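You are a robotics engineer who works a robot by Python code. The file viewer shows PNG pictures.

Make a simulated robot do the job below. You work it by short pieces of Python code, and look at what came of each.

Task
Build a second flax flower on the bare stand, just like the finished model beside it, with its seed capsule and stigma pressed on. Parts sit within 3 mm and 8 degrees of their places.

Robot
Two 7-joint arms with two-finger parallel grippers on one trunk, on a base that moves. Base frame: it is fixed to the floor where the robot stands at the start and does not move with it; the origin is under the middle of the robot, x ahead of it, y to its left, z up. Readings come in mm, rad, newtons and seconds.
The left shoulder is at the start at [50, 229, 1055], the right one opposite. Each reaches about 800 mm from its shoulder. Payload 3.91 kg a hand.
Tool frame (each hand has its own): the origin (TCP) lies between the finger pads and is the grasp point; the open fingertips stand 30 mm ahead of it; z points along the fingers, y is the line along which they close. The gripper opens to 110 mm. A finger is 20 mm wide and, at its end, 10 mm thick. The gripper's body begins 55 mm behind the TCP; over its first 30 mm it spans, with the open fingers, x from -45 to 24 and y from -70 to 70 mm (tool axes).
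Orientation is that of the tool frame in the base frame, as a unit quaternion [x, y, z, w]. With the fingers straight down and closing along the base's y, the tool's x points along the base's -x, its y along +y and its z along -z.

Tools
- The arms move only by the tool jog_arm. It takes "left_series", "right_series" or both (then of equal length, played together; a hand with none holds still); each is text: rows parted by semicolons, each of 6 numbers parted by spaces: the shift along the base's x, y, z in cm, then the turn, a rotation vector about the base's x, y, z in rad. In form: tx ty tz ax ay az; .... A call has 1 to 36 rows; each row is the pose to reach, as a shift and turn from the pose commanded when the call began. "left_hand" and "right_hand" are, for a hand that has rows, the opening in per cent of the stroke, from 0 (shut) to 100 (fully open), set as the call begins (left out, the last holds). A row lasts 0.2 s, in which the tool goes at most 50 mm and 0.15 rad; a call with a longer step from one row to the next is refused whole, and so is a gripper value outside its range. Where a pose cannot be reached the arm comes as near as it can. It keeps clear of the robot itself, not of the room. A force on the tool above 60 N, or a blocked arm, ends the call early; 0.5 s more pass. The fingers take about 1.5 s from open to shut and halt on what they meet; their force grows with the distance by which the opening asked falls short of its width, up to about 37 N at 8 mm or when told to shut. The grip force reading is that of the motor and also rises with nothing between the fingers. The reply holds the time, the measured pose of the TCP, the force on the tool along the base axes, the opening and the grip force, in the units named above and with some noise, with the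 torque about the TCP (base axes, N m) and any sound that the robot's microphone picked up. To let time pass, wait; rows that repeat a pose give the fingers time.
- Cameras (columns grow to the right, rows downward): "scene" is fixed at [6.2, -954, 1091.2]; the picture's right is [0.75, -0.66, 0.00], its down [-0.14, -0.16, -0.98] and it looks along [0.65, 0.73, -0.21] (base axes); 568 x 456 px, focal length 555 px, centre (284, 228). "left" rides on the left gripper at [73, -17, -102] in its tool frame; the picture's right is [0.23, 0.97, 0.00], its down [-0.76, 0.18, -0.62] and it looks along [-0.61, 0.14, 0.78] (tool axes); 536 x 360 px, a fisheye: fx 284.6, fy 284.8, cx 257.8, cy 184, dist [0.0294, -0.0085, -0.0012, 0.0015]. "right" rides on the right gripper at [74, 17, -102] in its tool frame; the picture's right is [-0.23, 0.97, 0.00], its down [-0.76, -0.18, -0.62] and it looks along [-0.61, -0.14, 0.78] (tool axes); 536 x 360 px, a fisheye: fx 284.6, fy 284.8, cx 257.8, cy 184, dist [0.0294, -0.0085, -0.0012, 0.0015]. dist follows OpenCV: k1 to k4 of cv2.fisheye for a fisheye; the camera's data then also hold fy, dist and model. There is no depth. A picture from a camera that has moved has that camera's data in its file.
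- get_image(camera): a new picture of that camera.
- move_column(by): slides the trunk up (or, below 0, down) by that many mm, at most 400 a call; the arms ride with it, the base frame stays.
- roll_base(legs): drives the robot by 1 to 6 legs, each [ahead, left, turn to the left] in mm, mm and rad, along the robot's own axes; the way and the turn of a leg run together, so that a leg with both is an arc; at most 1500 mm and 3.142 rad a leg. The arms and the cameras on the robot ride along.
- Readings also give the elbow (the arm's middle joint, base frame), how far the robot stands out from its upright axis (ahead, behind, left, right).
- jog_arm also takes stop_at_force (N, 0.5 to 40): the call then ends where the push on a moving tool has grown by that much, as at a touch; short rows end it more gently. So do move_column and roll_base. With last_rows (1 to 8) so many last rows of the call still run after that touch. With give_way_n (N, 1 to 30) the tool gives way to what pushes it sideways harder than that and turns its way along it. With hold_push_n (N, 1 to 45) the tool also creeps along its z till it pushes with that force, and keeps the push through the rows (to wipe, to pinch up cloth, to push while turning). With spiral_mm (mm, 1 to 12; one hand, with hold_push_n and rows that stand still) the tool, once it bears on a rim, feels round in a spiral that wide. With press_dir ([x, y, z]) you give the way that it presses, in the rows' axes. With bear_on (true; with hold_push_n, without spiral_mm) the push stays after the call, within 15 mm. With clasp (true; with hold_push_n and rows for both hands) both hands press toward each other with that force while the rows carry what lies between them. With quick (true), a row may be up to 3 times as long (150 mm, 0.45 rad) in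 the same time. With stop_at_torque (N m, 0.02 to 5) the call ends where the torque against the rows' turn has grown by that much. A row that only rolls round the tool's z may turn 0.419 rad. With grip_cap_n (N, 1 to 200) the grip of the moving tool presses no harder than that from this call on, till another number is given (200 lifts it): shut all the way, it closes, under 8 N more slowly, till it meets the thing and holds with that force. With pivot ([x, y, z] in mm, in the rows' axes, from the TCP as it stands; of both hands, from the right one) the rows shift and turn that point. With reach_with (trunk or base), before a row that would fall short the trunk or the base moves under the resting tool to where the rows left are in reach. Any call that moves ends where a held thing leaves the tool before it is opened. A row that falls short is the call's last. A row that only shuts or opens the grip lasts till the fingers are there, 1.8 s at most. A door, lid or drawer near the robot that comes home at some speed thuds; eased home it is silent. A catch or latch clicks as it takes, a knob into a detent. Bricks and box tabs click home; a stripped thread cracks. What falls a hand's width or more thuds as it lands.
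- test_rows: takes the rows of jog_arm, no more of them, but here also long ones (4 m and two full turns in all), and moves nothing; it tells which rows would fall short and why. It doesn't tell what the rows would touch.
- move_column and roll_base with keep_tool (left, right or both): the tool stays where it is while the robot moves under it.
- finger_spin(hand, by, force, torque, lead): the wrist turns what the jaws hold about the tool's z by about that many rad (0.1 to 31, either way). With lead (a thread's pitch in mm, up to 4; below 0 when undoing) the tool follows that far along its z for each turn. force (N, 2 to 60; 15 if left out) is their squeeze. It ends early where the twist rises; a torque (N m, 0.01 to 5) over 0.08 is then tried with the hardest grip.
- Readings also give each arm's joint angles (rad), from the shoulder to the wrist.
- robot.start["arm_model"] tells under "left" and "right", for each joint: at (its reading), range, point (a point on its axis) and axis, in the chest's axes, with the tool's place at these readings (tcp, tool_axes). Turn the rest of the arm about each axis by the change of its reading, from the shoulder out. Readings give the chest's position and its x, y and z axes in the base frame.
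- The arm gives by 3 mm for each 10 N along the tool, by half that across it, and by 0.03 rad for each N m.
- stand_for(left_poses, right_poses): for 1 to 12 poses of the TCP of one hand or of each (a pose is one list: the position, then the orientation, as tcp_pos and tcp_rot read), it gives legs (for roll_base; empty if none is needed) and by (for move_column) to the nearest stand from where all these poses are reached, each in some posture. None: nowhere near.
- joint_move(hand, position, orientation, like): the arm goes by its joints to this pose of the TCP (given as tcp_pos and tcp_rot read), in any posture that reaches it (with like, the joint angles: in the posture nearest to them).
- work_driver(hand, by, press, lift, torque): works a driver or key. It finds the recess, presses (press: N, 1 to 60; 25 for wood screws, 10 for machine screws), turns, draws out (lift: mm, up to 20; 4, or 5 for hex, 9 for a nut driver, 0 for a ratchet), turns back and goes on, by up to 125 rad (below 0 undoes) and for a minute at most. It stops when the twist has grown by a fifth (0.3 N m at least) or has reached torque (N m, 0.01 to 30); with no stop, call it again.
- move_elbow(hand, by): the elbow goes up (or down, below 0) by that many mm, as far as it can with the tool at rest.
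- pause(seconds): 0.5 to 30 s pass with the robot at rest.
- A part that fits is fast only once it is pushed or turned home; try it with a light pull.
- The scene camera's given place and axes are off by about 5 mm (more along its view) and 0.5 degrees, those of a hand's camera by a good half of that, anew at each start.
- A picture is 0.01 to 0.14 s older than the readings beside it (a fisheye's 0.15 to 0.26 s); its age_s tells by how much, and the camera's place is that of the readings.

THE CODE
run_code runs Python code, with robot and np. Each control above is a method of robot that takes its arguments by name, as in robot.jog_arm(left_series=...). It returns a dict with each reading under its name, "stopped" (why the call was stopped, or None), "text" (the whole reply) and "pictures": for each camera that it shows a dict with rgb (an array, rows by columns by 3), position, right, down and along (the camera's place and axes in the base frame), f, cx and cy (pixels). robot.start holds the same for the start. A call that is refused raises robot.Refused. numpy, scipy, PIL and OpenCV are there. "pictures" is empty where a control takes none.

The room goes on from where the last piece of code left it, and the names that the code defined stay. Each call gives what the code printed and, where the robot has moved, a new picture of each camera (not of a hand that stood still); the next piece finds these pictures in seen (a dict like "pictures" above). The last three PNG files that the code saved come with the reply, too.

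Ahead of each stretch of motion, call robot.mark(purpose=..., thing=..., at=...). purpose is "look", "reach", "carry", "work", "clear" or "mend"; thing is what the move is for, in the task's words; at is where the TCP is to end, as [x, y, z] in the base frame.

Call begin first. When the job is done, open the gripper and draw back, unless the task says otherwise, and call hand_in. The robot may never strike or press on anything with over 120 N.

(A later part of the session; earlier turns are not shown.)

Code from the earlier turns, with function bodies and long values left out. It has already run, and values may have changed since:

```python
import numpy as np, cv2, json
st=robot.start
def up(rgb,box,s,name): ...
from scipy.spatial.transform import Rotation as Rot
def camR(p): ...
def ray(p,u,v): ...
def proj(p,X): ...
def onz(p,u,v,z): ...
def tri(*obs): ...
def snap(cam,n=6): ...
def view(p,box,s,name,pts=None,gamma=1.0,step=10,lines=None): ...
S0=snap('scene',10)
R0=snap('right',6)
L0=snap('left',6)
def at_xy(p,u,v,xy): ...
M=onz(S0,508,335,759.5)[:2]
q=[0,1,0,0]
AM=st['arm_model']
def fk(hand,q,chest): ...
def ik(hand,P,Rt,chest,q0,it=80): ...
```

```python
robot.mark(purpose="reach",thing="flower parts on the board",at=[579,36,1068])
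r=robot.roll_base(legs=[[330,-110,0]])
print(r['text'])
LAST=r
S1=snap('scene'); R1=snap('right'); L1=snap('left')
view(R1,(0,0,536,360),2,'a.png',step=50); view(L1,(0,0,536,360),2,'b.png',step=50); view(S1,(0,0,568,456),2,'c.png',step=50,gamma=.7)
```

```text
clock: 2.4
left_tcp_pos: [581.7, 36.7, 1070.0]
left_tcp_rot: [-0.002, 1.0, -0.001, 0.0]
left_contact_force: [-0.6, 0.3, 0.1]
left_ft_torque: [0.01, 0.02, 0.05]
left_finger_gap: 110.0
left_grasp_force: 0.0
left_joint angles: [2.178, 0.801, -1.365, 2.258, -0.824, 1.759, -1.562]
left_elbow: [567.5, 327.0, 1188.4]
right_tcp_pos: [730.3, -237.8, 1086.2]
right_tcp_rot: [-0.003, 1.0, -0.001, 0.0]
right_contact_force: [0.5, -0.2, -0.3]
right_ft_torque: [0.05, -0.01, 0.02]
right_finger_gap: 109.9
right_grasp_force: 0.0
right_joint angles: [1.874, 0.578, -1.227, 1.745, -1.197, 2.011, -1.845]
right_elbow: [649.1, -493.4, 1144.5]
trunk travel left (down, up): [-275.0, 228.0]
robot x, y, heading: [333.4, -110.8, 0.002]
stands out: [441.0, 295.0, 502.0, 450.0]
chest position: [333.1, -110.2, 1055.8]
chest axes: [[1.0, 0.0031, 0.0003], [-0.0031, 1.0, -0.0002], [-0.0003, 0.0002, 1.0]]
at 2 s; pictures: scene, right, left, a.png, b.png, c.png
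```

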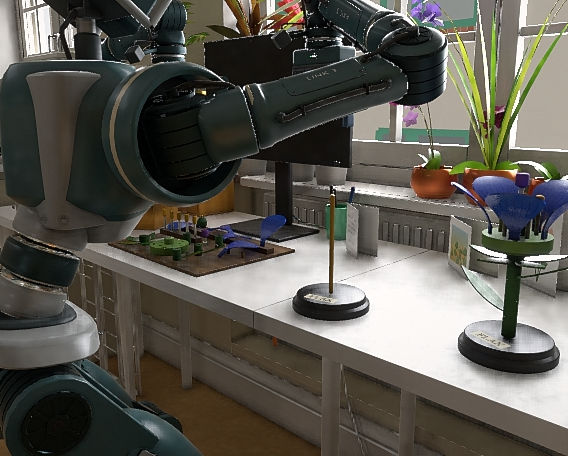

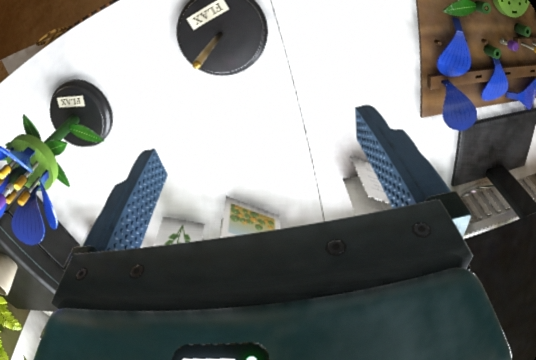

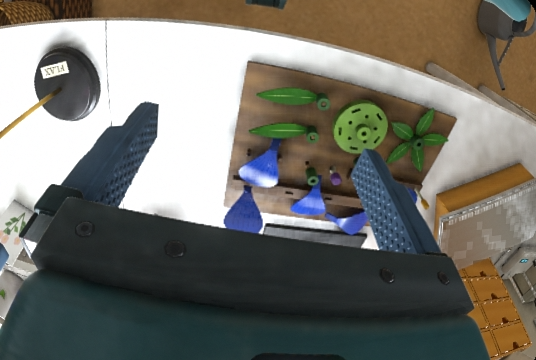

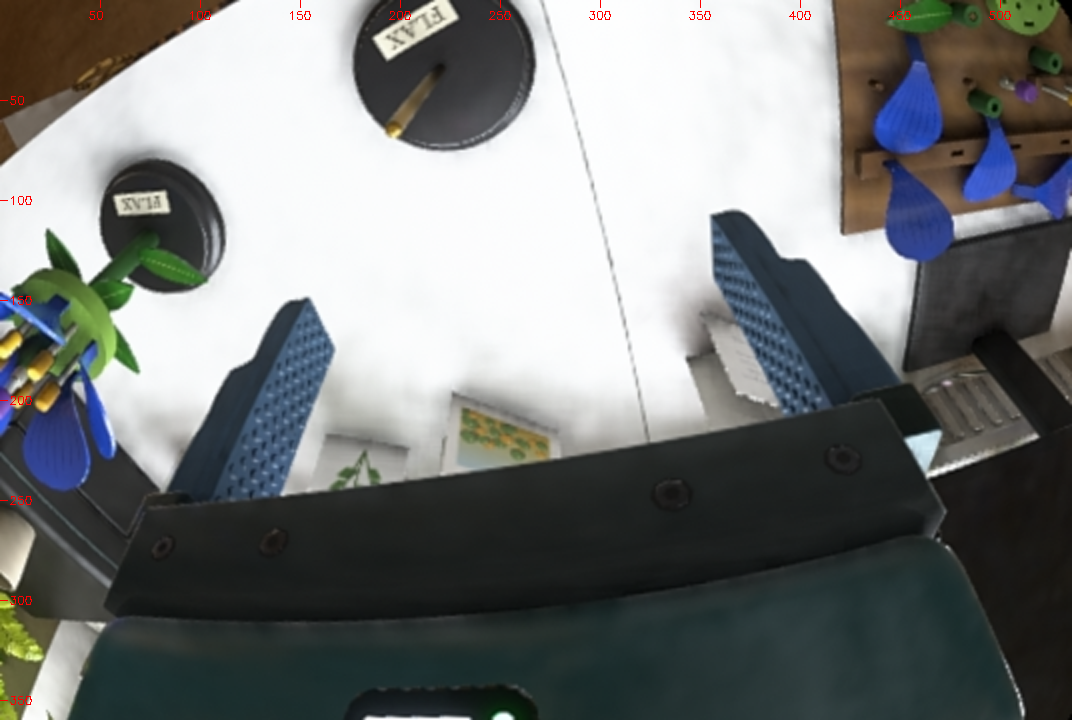

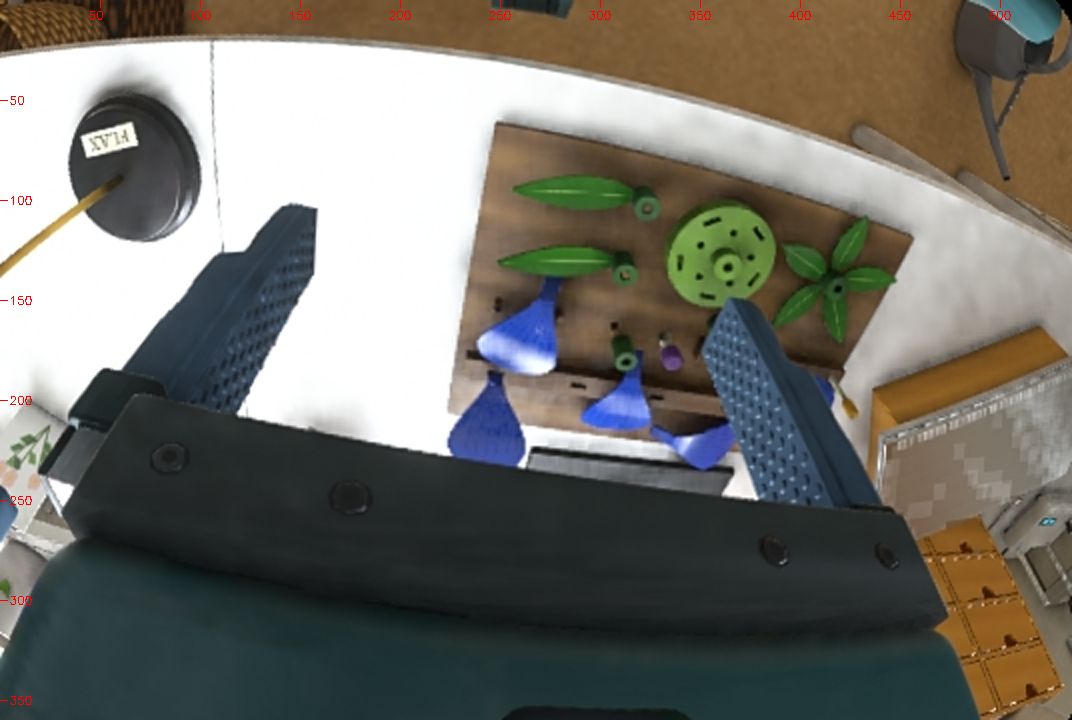

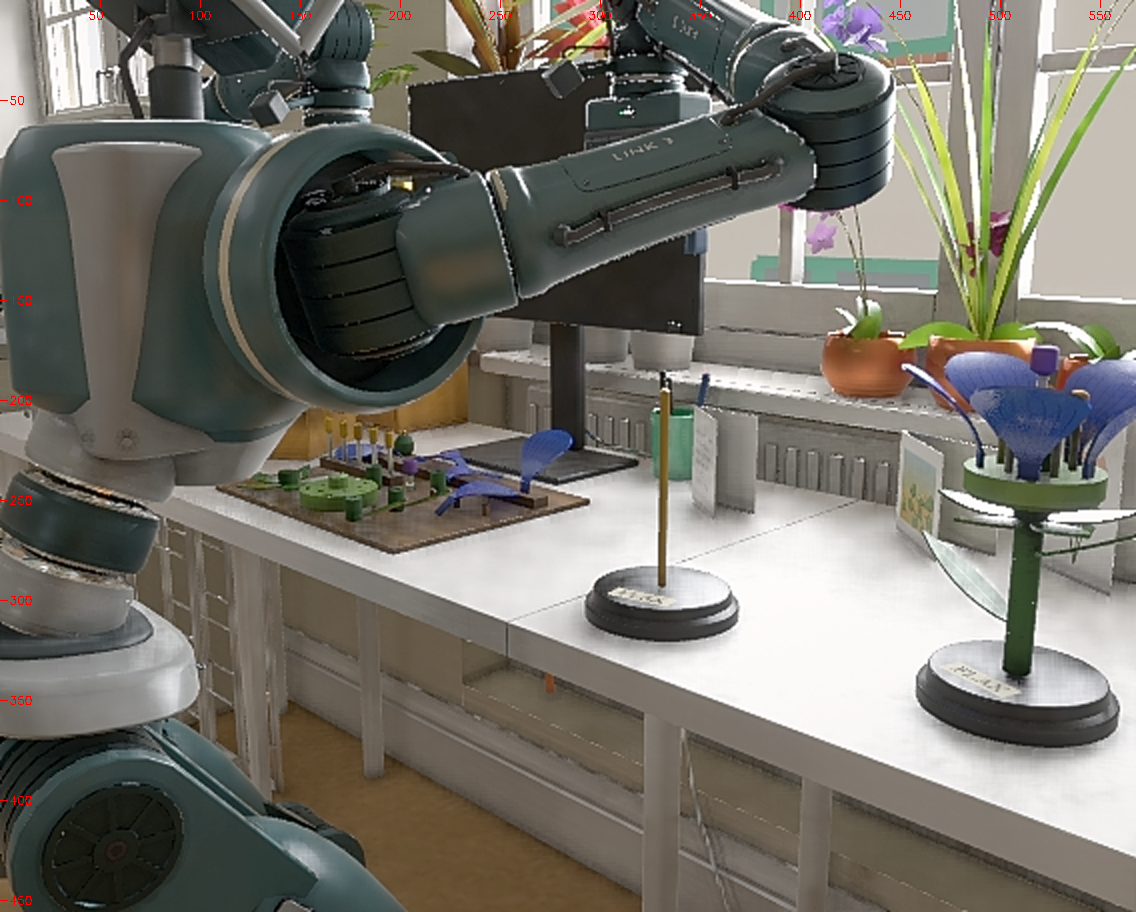

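```python
view(L1,(215,50,465,245),6,'a.png',gamma=.8); view(R1,(0,70,130,255),7,'b.png',gamma=.8); view(R1,(410,0,536,140),9,'c.png',gamma=.8)
```

```text
at 2 s; pictures: a.png, b.png, c.png
```

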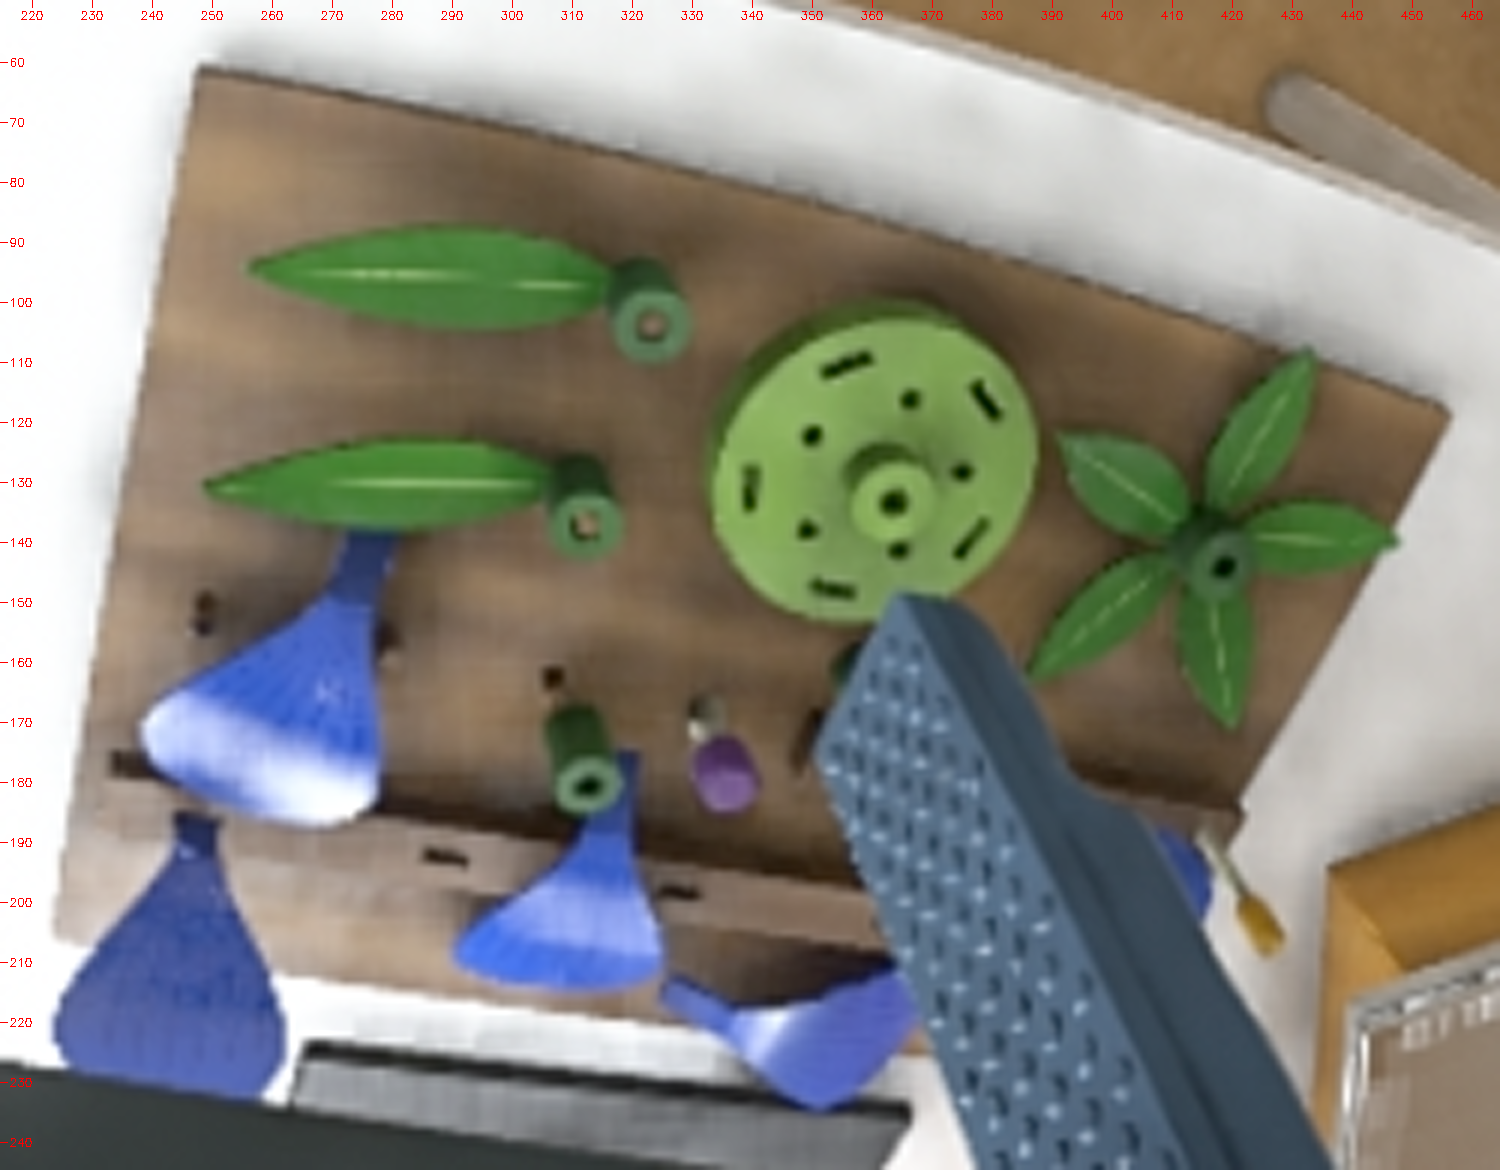

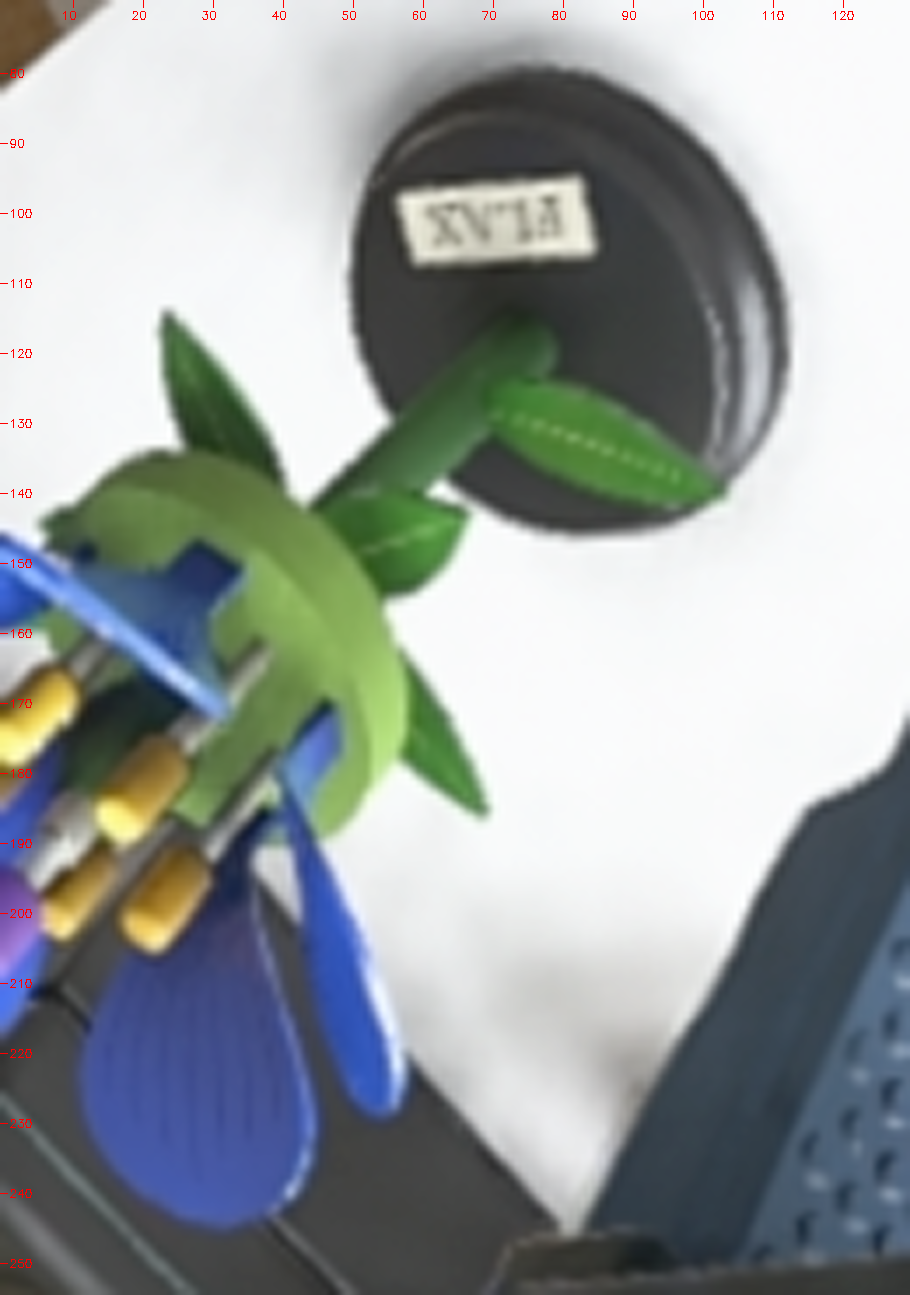

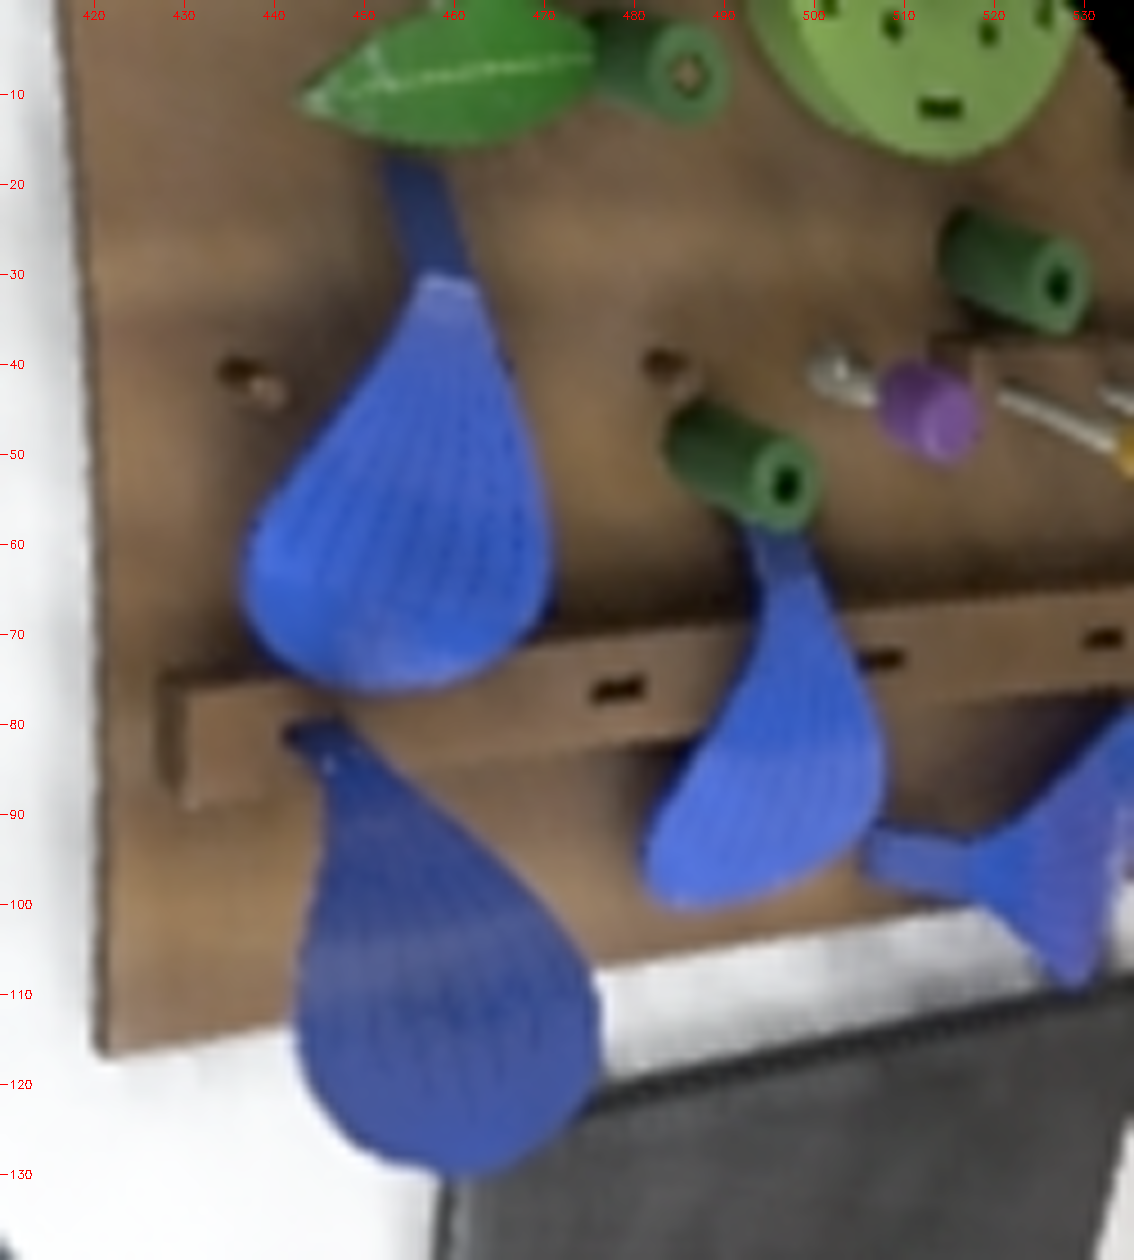

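```python
def T(n,*o):
    X,e=tri(*o); print(n,X,e); return X
T('leafA top',(L1,323.2,103.8),(S0,176.5,248.3),(R0,425.5,152.5))
T('leafB top',(L1,312,137),(R1,486,7.7),(S0,197.7,243.5))
T('leafB tip',(L1,248.5,131),(R1,443,10.7))
print('leafA tip',onz(L1,256,94.5,765))
T('tube1 top',(L1,312.6,180.5),(R1,496.8,53.3),(S0,218.5,235))
T('tube2 top',(R0,462.7,181.7),(R1,527,31.2),(S0,186.6,232.7))
T('hub',(L1,363.5,133.3),(R0,457.8,159.3),(S0,169,238))
T('calyx',(L1,418.6,144),(R0,497,145.3),(S0,144,235.3))
T('stigma',(L1,335.3,179),(R1,513,45.5),(S0,204.7,233))
T('bc near right',(L1,248,61),(S0,196,274.5))
T('bc far right',(L1,223.5,206),(R1,421,116.5),(S0,294,249.5))
T('bc near left',(L1,456.5,118),(R0,519,110.5),(S0,107.5,243))
T('slot2',(L1,289,192.5),(R1,478.3,76.2))
T('slot3',(L1,327.8,198.3),(R1,507.5,72.8))
T('peg1',(L1,248.8,154),(R1,439,42.7),(S0,243,252))
T('rod foot',(L1,59,90),(R1,220,34),(R0,216,210.5),(S0,330.5,292))
T('rod top',(R1,196.5,65.5),(S0,332.2,194))
T('model leaf1 tip',(R1,103.5,140),(S0,461.3,265.3))
T('model sepal a',(R1,69,186.5),(S0,469,245.3))
T('model sepal b',(R1,66.5,143),(S0,477,259.3))
T('model foot',(R1,74,119),(S0,508,335))
view(R1,(165,0,280,85),10,'a.png',gamma=.6); view(L1,(0,35,115,145),9,'b.png',gamma=.6); view(S1,(255,0,385,135),7,'c.png',gamma=.6)
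```

```text
leafA top [648.58 151.1  765.97] [1.75 0.68 1.2 ]
leafB top [708.22 153.69 767.17] [1.22 0.92 0.75]
leafB tip [713.75  51.19 780.24] [0.67 0.63]
leafA tip [659.3   50.48 765.  ]
tube1 top [790.18 183.93 770.15] [1.1  1.11 0.69]
tube2 top [744.61 260.6  770.58] [0.48 0.36 0.33]
hub [676.45 232.63 771.79] [1.85 1.3  0.58]
calyx [671.26 355.81 757.95] [2.15 1.36 0.94]
stigma [774.98 223.52 771.83] [0.81 0.92 0.53]
bc near right [620.34  27.27 737.17] [1.37 0.99]
bc far right [918.66  39.68 737.86] [1.09 1.44 0.63]
bc near left [602.03 428.6  735.64] [1.89 1.08 0.84]
slot2 [840.63 158.11 750.75] [0.86 0.83]
slot3 [836.89 238.94 751.18] [0.85 0.8 ]
peg1 [773.57  61.97 752.48] [1.39 1.47 1.11]
rod foot [ 706.75 -289.05  758.73] [0.94 0.91 1.   0.99]
rod top [ 707.27 -288.37  939.94] [1.33 0.69]
model leaf1 tip [ 792.03 -496.75  838.06] [1.4 1.4]
model sepal a [ 799.72 -522.97  895.74] [17.43 16.4 ]
model sepal b [ 765.09 -540.38  864.19] [0.57 0.55]
model foot [ 762.4  -598.11  758.99] [0.94 1.26]
at 2 s; pictures: a.png, b.png, c.png
```

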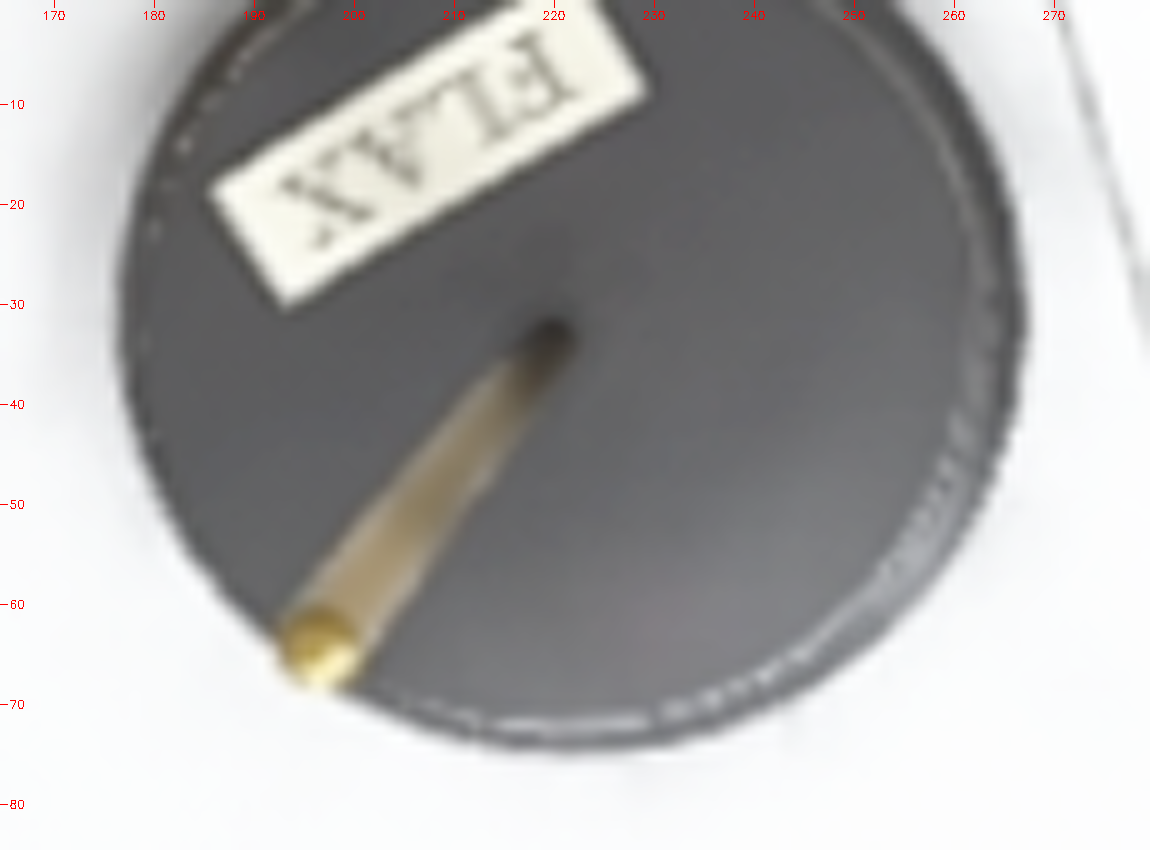

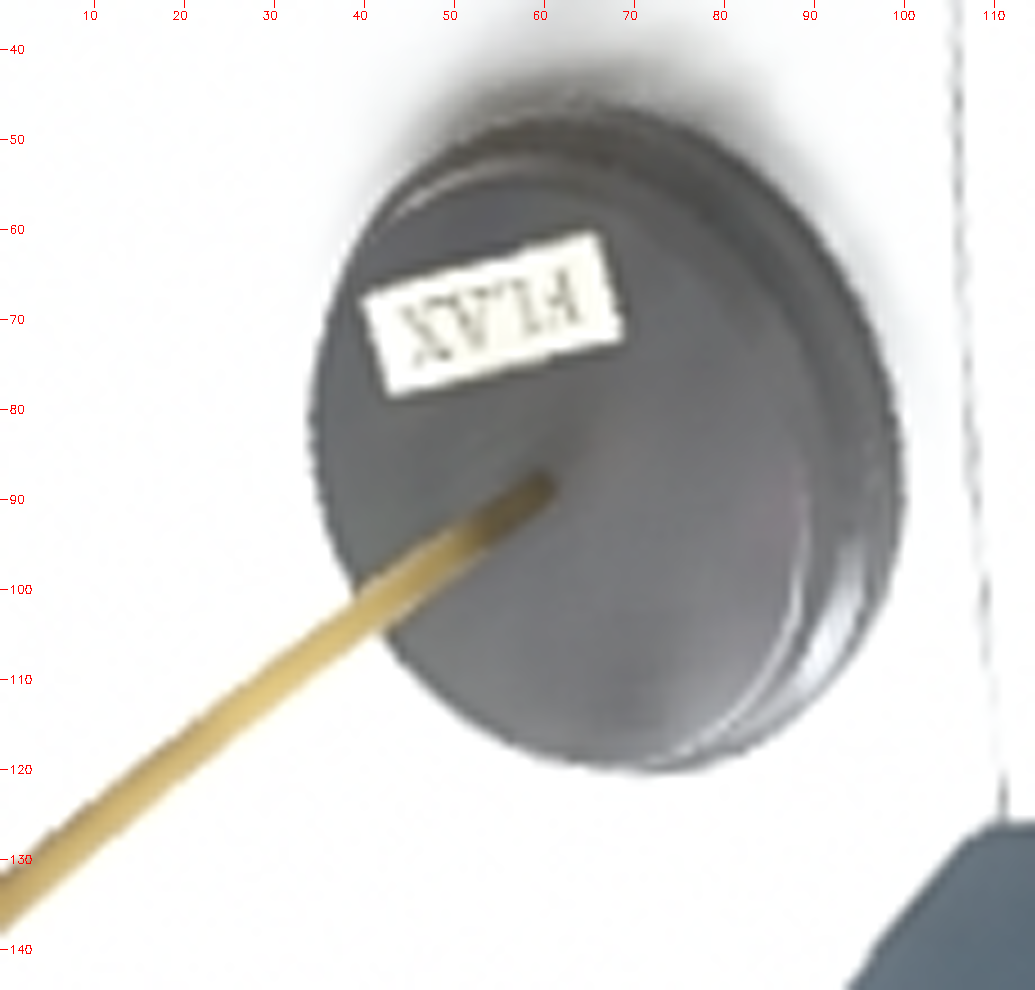

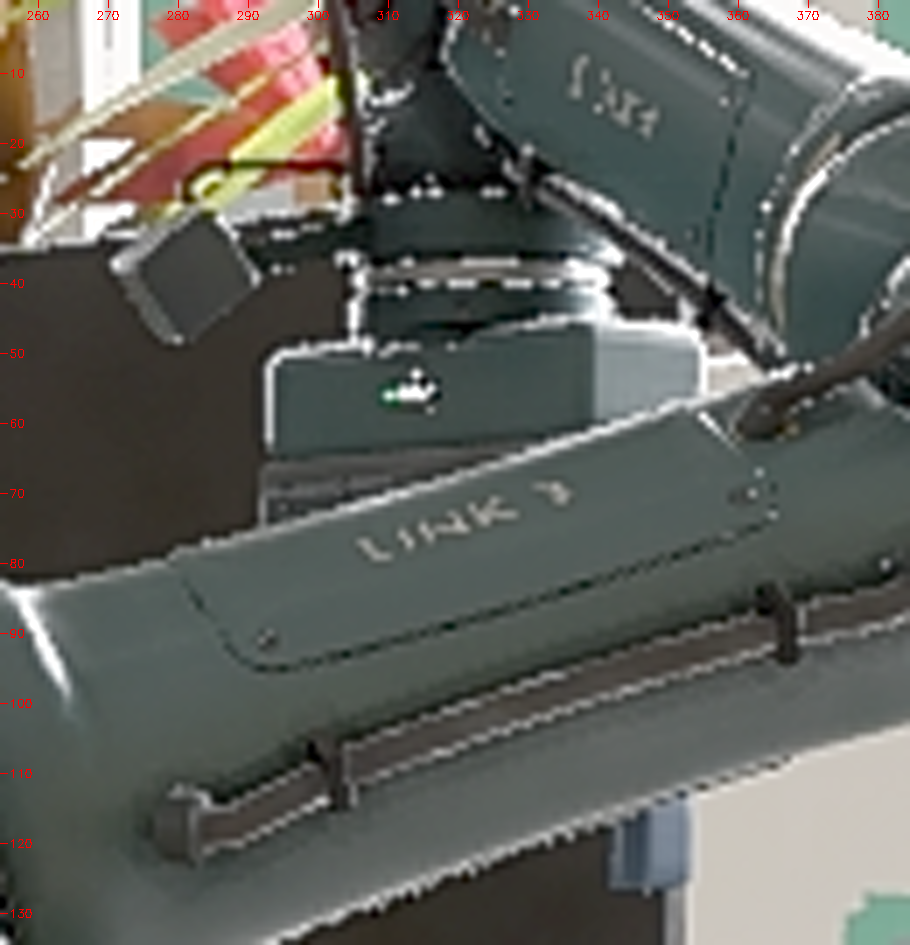

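```python
ps=[robot.get_image(camera='left')['pictures']['left'] for i in range(8)]
print(np.array([p['position'] for p in ps])); print(np.array([p['along'] for p in ps]).std(0)*1000)
D2R=np.pi/180
RD=np.array([[-1,0,0],[0,1,0],[0,0,-1.]])
def Rz(a): return Rot.from_euler('z',a,degrees=True).as_matrix()
def Ry(a): return Rot.from_euler('y',a,degrees=True).as_matrix()
def Rx(a): return Rot.from_euler('x',a,degrees=True).as_matrix()
def Rt(az,tilt,roll=0): return Rz(az)@Ry(-tilt)@RD@Rz(roll)
def pose(h,r=None):
    r=r or LAST
    return np.array(r[h+'_tcp_pos'],float),Rot.from_quat(r[h+'_tcp_rot']).as_matrix()
# nominal camera mounts
MNT={}
for h,p in(('left',L1),('right',R1)):
    P,R=pose(h); MNT[h]=(R.T@(p['position']-P),camR(p)@R); print(h,MNT[h][0],MNT[h][1].round(4).tolist())
def simcam(h,P,R):
    t,C=MNT[h]; W=C@R.T
    return dict(position=P+R@t,right=W[0],down=W[1],along=W[2],f=284.6,fy=284.8,cx=257.8,cy=184.,dist=L1['dist'],model='fisheye')
def ikchk(h,P,R,q0=None):
    q,e,a,pts=ik(h,np.array(P,float),R,np.array(LAST['chest position']),LAST[h+'_joint angles'] if q0 is None else q0)
    return q,round(e,1),round(a,3),pts[3]
R=Rt(-5,38); C=np.array([530,-470,1030.]); P=C-R@MNT['right'][0]; print(P)
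c=simcam('right',P,R)
for n,X in dict(mtop=(762,-598,1000),mfoot=(762,-598,760),mleaf2=(735,-700,890),mpetal=(690,-650,985),rtop=(707,-289,940),rfoot=(707,-289,760),stig=(707,-289,1010)).items(): print(n,proj(c,X))
print(ikchk('right',P,R))
for P,R in[((800,230,930),Rt(0,0)),((780,240,920),Rt(10,5))]:
    c=simcam('left',np.array(P),R); print(c['position'],proj(c,[[880,400,760],[900,300,745],[790,184,770],[780,90,750],[880,80,800],[745,260,770],[830,400,750]]).tolist(),ikchk('left',P,R))
```

```text
[[ 509.9   17.6 1170.2]
 [ 509.9   17.6 1170.2]
 [ 509.9   17.6 1170.2]
 [ 509.9   17.6 1170.2]
 [ 509.9   17.6 1170.2]
 [ 509.9   17.6 1170.2]
 [ 509.9   17.6 1170.2]
 [ 509.9   17.6 1170.2]]
[0. 0. 0.]
left [  71.88  -19.01 -100.16] [[0.2282, 0.9735, -0.0019], [-0.7605, 0.177, -0.6248], [-0.6079, 0.144, 0.7808]]
right [  74.2    17.54 -102.03] [[-0.2308, 0.9729, -0.0025], [-0.7609, -0.1822, -0.6228], [-0.6064, -0.1418, 0.7825]]
[ 649.3  -498.05  995.27]
mtop [187.2  230.88]
mfoot [177.52  33.12]
mleaf2 [ 90.65 141.27]
mpetal [ 88.63 214.93]
rtop [521.77  72.28]
rfoot [427.89 -61.18]
stig [555.53 156.28]
(array([ 1.72,  1.56, -1.18,  1.75, -1.42,  1.64, -2.89]), np.float64(139.0), np.float64(0.29), array([ 403.63, -648.95, 1066.5 ]))
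[ 728.12  210.99 1030.16] [[378.7026577144471, 167.88356411746184], [296.7183577886668, 157.67501747181254], [212.3944017549971, 50.39874174006249], [125.4607158473153, 24.270986510746525], [95.43706059589746, 132.56981345357642], [307.5793543375516, 21.97011905739626], [393.7322004685865, 129.5784971773301]] (array([ 1.85,  1.08, -1.74,  1.68, -1.43,  1.63, -2.54]), np.float64(0.0), np.float64(0.0), array([ 541.82,  382.49, 1098.33]))
[ 704.19  207.33 1013.52] [[347.590128845039, 183.0966584331001], [268.5693119493734, 160.9577176372709], [199.0315561336386, 47.59899338688362], [114.44744093570534, 4.753083407319764], [70.64641843519834, 113.69498492650392], [301.6738759804766, 34.55769065555387], [369.0520828517915, 149.43153866926167]] (array([ 1.74,  1.2 , -1.61,  1.84, -1.54,  1.61, -2.33]), np.float64(0.0), np.float64(0.0), array([ 513.06,  400.15, 1077.82]))
at 2 s; pictures: none, as the robot has not moved
```

```python
from scipy.spatial.transform import Slerp
from scipy.interpolate import PchipInterpolator
for h,p in(('left',L1),('right',R1)): print(h,p['position'],r['pictures'][h]['position'])
CMD={'left':(np.array([581.9,36.4,1069.0]),pose('left')[1]),'right':(np.array([729.5,-238.2,1086.6]),pose('right')[1])}
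LOG=[]
def path(P0,R0,wps,n=None,v=30.,w=.10,minrows=2):
    Ps=[np.array(P0,float)]+[np.array(a[0],float) for a in wps]; Rs=[R0]+[a[1] for a in wps]
    RR=Rot.from_matrix(np.array(Rs))
    seg=[max(np.linalg.norm(Ps[i+1]-Ps[i])/v,(RR[i+1]*RR[i].inv()).magnitude()/w,1e-3) for i in range(len(wps))]
    s=np.r_[0,np.cumsum(seg)]
    f=PchipInterpolator(s,np.array(Ps)) if len(wps)>1 else (lambda t:Ps[0]+np.outer(t/s[-1],Ps[1]-Ps[0]))
    sl=Slerp(s,RR)
    need=max(minrows,int(np.ceil(s[-1]*1.1))+1) if s[-1]>.3 else minrows
    if n is None: return need
    u=np.arange(1,n+1)/n; u=.55*u+.45*(3*u**2-2*u**3); t=np.clip(u*s[-1],0,s[-1])
    return f(t),sl(t).as_matrix()
def rows(P0,R0,Ps,Rs):
    return '; '.join(' '.join('%.4f'%x for x in np.r_[(P-P0)/10,Rot.from_matrix(R@R0.T).as_rotvec()]) for P,R in zip(Ps,Rs))
def brief(r):
    for h in('left','right'):
        if h+'_tcp_pos' in r:
            P,R=pose(h,r)
            print(h,'pos',P,'err',P-CMD[h][0],'rot err',(Rot.from_matrix(R@CMD[h][1].T).as_rotvec(degrees=True)),'F',r[h+'_contact_force'],'gap',r[h+'_finger_gap'],'grip',r[h+'_grasp_force'],'q',np.round(r[h+'_joint angles'],2),'elbow',r[h+'_elbow'])
    print('stopped:',r['stopped'],'| chest',r.get('chest position'),'| t',r.get('clock'),{k:v for k,v in r.items() if k not in st and k!='pictures'})
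def go(left=None,right=None,lg=None,rg=None,v=30.,w=.10,minrows=2,hold=0,test=False,quiet=False,**kw):
    global LAST
    W={h:x for h,x in(('left',left),('right',right)) if x is not None}
    n=min(36-hold,max(path(*CMD[h],x,None,v,w,minrows) for h,x in W.items()))
    a={}
    for h,x in W.items():
        Ps,Rs=path(*CMD[h],x,n,v,w)
        Ps=list(Ps)+[Ps[-1]]*hold; Rs=list(Rs)+[Rs[-1]]*hold
        a[h+'_series']=rows(*CMD[h],Ps,Rs)
    if test:
        t=robot.test_rows(**a)['text']; print(n,'rows:',t); return t
    if lg is not None: a['left_hand']=float(np.clip(lg/1.1,0,100))
    if rg is not None: a['right_hand']=float(np.clip(rg/1.1,0,100))
    r=robot.jog_arm(**a,**kw); LAST={**LAST,**r}
    for h,x in W.items():
        CMD[h]=pose(h,r) if r['stopped'] else (np.array(x[-1][0],float),x[-1][1])
    LOG.append((dict(CMD),{k:v for k,v in r.items() if k!='pictures'}))
    if not quiet: brief(r)
    return r
wl=[((745,185,900),Rt(10,15))]; wr=[((722,-590,1078),Rt(0,0))]
go(left=wl,right=wr,test=True)
print(ikchk('right',*wr[0]),ikchk('left',*wl[0]))
```

```text
Traceback (most recent call last):
  File "code10", line 4, in <module>
    for h,p in(('left',L1),('right',R1)): print(h,p['position'],r['pictures'][h]['position'])
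                                                                ~~~~~~~~~~~~~^^^
KeyError: 'left'
at 2 s; pictures: none, as the robot has not moved
```

```python
from scipy.spatial.transform import Slerp
from scipy.interpolate import PchipInterpolator
CMD={'left':(np.array([581.9,36.4,1069.0]),pose('left')[1]),'right':(np.array([729.5,-238.2,1086.6]),pose('right')[1])}
LOG=[]
def path(P0,R0,wps,n=None,v=30.,w=.10,minrows=2):
    Ps=[np.array(P0,float)]+[np.array(a[0],float) for a in wps]; Rs=[R0]+[a[1] for a in wps]
    RR=Rot.from_matrix(np.array(Rs))
    seg=[max(np.linalg.norm(Ps[i+1]-Ps[i])/v,(RR[i+1]*RR[i].inv()).magnitude()/w,1e-3) for i in range(len(wps))]
    s=np.r_[0,np.cumsum(seg)]
    f=PchipInterpolator(s,np.array(Ps)) if len(wps)>1 else (lambda t:Ps[0]+np.outer(t/s[-1],Ps[1]-Ps[0]))
    sl=Slerp(s,RR)
    need=max(minrows,int(np.ceil(s[-1]*1.1))+1) if s[-1]>.3 else minrows
    if n is None: return need
    u=np.arange(1,n+1)/n; u=.55*u+.45*(3*u**2-2*u**3); t=np.clip(u*s[-1],0,s[-1])
    return f(t),sl(t).as_matrix()
def rows(P0,R0,Ps,Rs):
    return '; '.join(' '.join('%.4f'%x for x in np.r_[(P-P0)/10,Rot.from_matrix(R@R0.T).as_rotvec()]) for P,R in zip(Ps,Rs))
def brief(r):
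    for h in('left','right'):
        if h+'_tcp_pos' in r:
            P,R=pose(h,r)
            print(h,'pos',P,'err',P-CMD[h][0],'rot err',(Rot.from_matrix(R@CMD[h][1].T).as_rotvec(degrees=True)),'F',r[h+'_contact_force'],'gap',r[h+'_finger_gap'],'grip',r[h+'_grasp_force'],'q',np.round(r[h+'_joint angles'],2),'elbow',r[h+'_elbow'])
    print('stopped:',r['stopped'],'| chest',r.get('chest position'),'| t',r.get('clock'),{k:v for k,v in r.items() if k not in st and k!='pictures'})
def go(left=None,right=None,lg=None,rg=None,v=30.,w=.10,minrows=2,hold=0,test=False,quiet=False,**kw):
    global LAST
    W={h:x for h,x in(('left',left),('right',right)) if x is not None}
    n=min(36-hold,max(path(*CMD[h],x,None,v,w,minrows) for h,x in W.items()))
    a={}
    for h,x in W.items():
        Ps,Rs=path(*CMD[h],x,n,v,w)
        Ps=list(Ps)+[Ps[-1]]*hold; Rs=list(Rs)+[Rs[-1]]*hold
        a[h+'_series']=rows(*CMD[h],Ps,Rs)
    if test:
        t=robot.test_rows(**a)['text']; print(n,'rows:',t); return t
    if lg is not None: a['left_hand']=float(np.clip(lg/1.1,0,100))
    if rg is not None: a['right_hand']=float(np.clip(rg/1.1,0,100))
    r=robot.jog_arm(**a,**kw); LAST={**LAST,**r}
    for h,x in W.items():
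        CMD[h]=pose(h,r) if r['stopped'] else (np.array(x[-1][0],float),x[-1][1])
    LOG.append((dict(CMD),{k:v for k,v in r.items() if k!='pictures'}))
    if not quiet: brief(r)
    return r
wl=[((745,185,900),Rt(10,15))]; wr=[((722,-590,1078),Rt(0,0))]
go(left=wl,right=wr,test=True)
print(ikchk('right',*wr[0]),ikchk('left',*wl[0]))
print(L1['position'],R1['position'],seen['left']['position'],seen['right']['position'])
```

```text
14 rows: every row is in reach
(array([ 2.63,  1.25, -2.22,  1.51, -1.29,  1.96, -2.93]), np.float64(0.0), np.float64(0.0), array([ 448.71, -628.27, 1148.63])) (array([ 1.74,  1.24, -1.66,  2.17, -1.72,  1.48, -2.03]), np.float64(0.0), np.float64(0.0), array([ 501.82,  405.32, 1074.34]))
[ 509.9   17.6 1170.2] [ 656.  -220.5 1188.2] [ 509.9   17.6 1170.2] [ 656.  -220.5 1188.2]
at 2 s; pictures: scene
```

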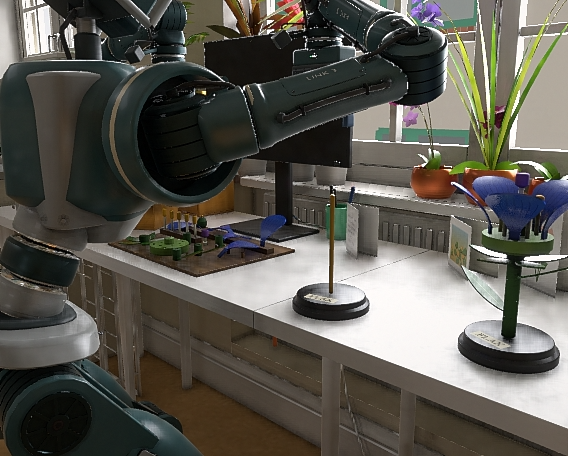

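```python
wr=[((720,-592,1076),Rt(-25,0))]
print(ikchk('right',*wr[0]))
robot.mark(purpose="look",thing="finished model (left hand nearing the first stem piece)",at=[720,-592,1076])
r=go(left=wl,right=wr)
S2=snap('scene'); R2=snap('right'); L2=snap('left')
view(R2,(100,0,400,240),5,'a.png',gamma=.8,step=20); view(L2,(30,0,530,250),3,'b.png',gamma=.8,step=20)
```

```text
(array([ 2.64,  1.26, -2.23,  1.51, -1.3 ,  1.96, -2.5 ]), np.float64(0.0), np.float64(0.0), array([ 446.56, -629.36, 1146.71]))
left pos [746.1 184.1 899.5] err [ 1.1 -0.9 -0.5] rot err [-0.15  0.11 -0.18] F [-0.1, -0.4, -0.5] gap 110.0 grip 0.1 q [ 1.74  1.23 -1.66  2.16 -1.71  1.48 -2.03] elbow [500.3, 405.3, 1070.3]
right pos [ 721.6 -592.7 1076. ] err [ 1.6 -0.7  0. ] rot err [-0.14 -0.09 -0.18] F [0.5, 0.0, -0.3] gap 109.9 grip 0.1 q [ 2.5   1.29 -2.03  1.51 -1.35  2.02 -2.48] elbow [452.0, -635.4, 1131.5]
stopped: None | chest [334.9, -110.8, 1052.7] | t 5.7 {"left joints allow a turn about the tool's z of": [0.873, -5.061], "right joints allow a turn about the tool's z of": [5.411, -0.524]}
at 6 s; pictures: scene, right, left, a.png, b.png
```

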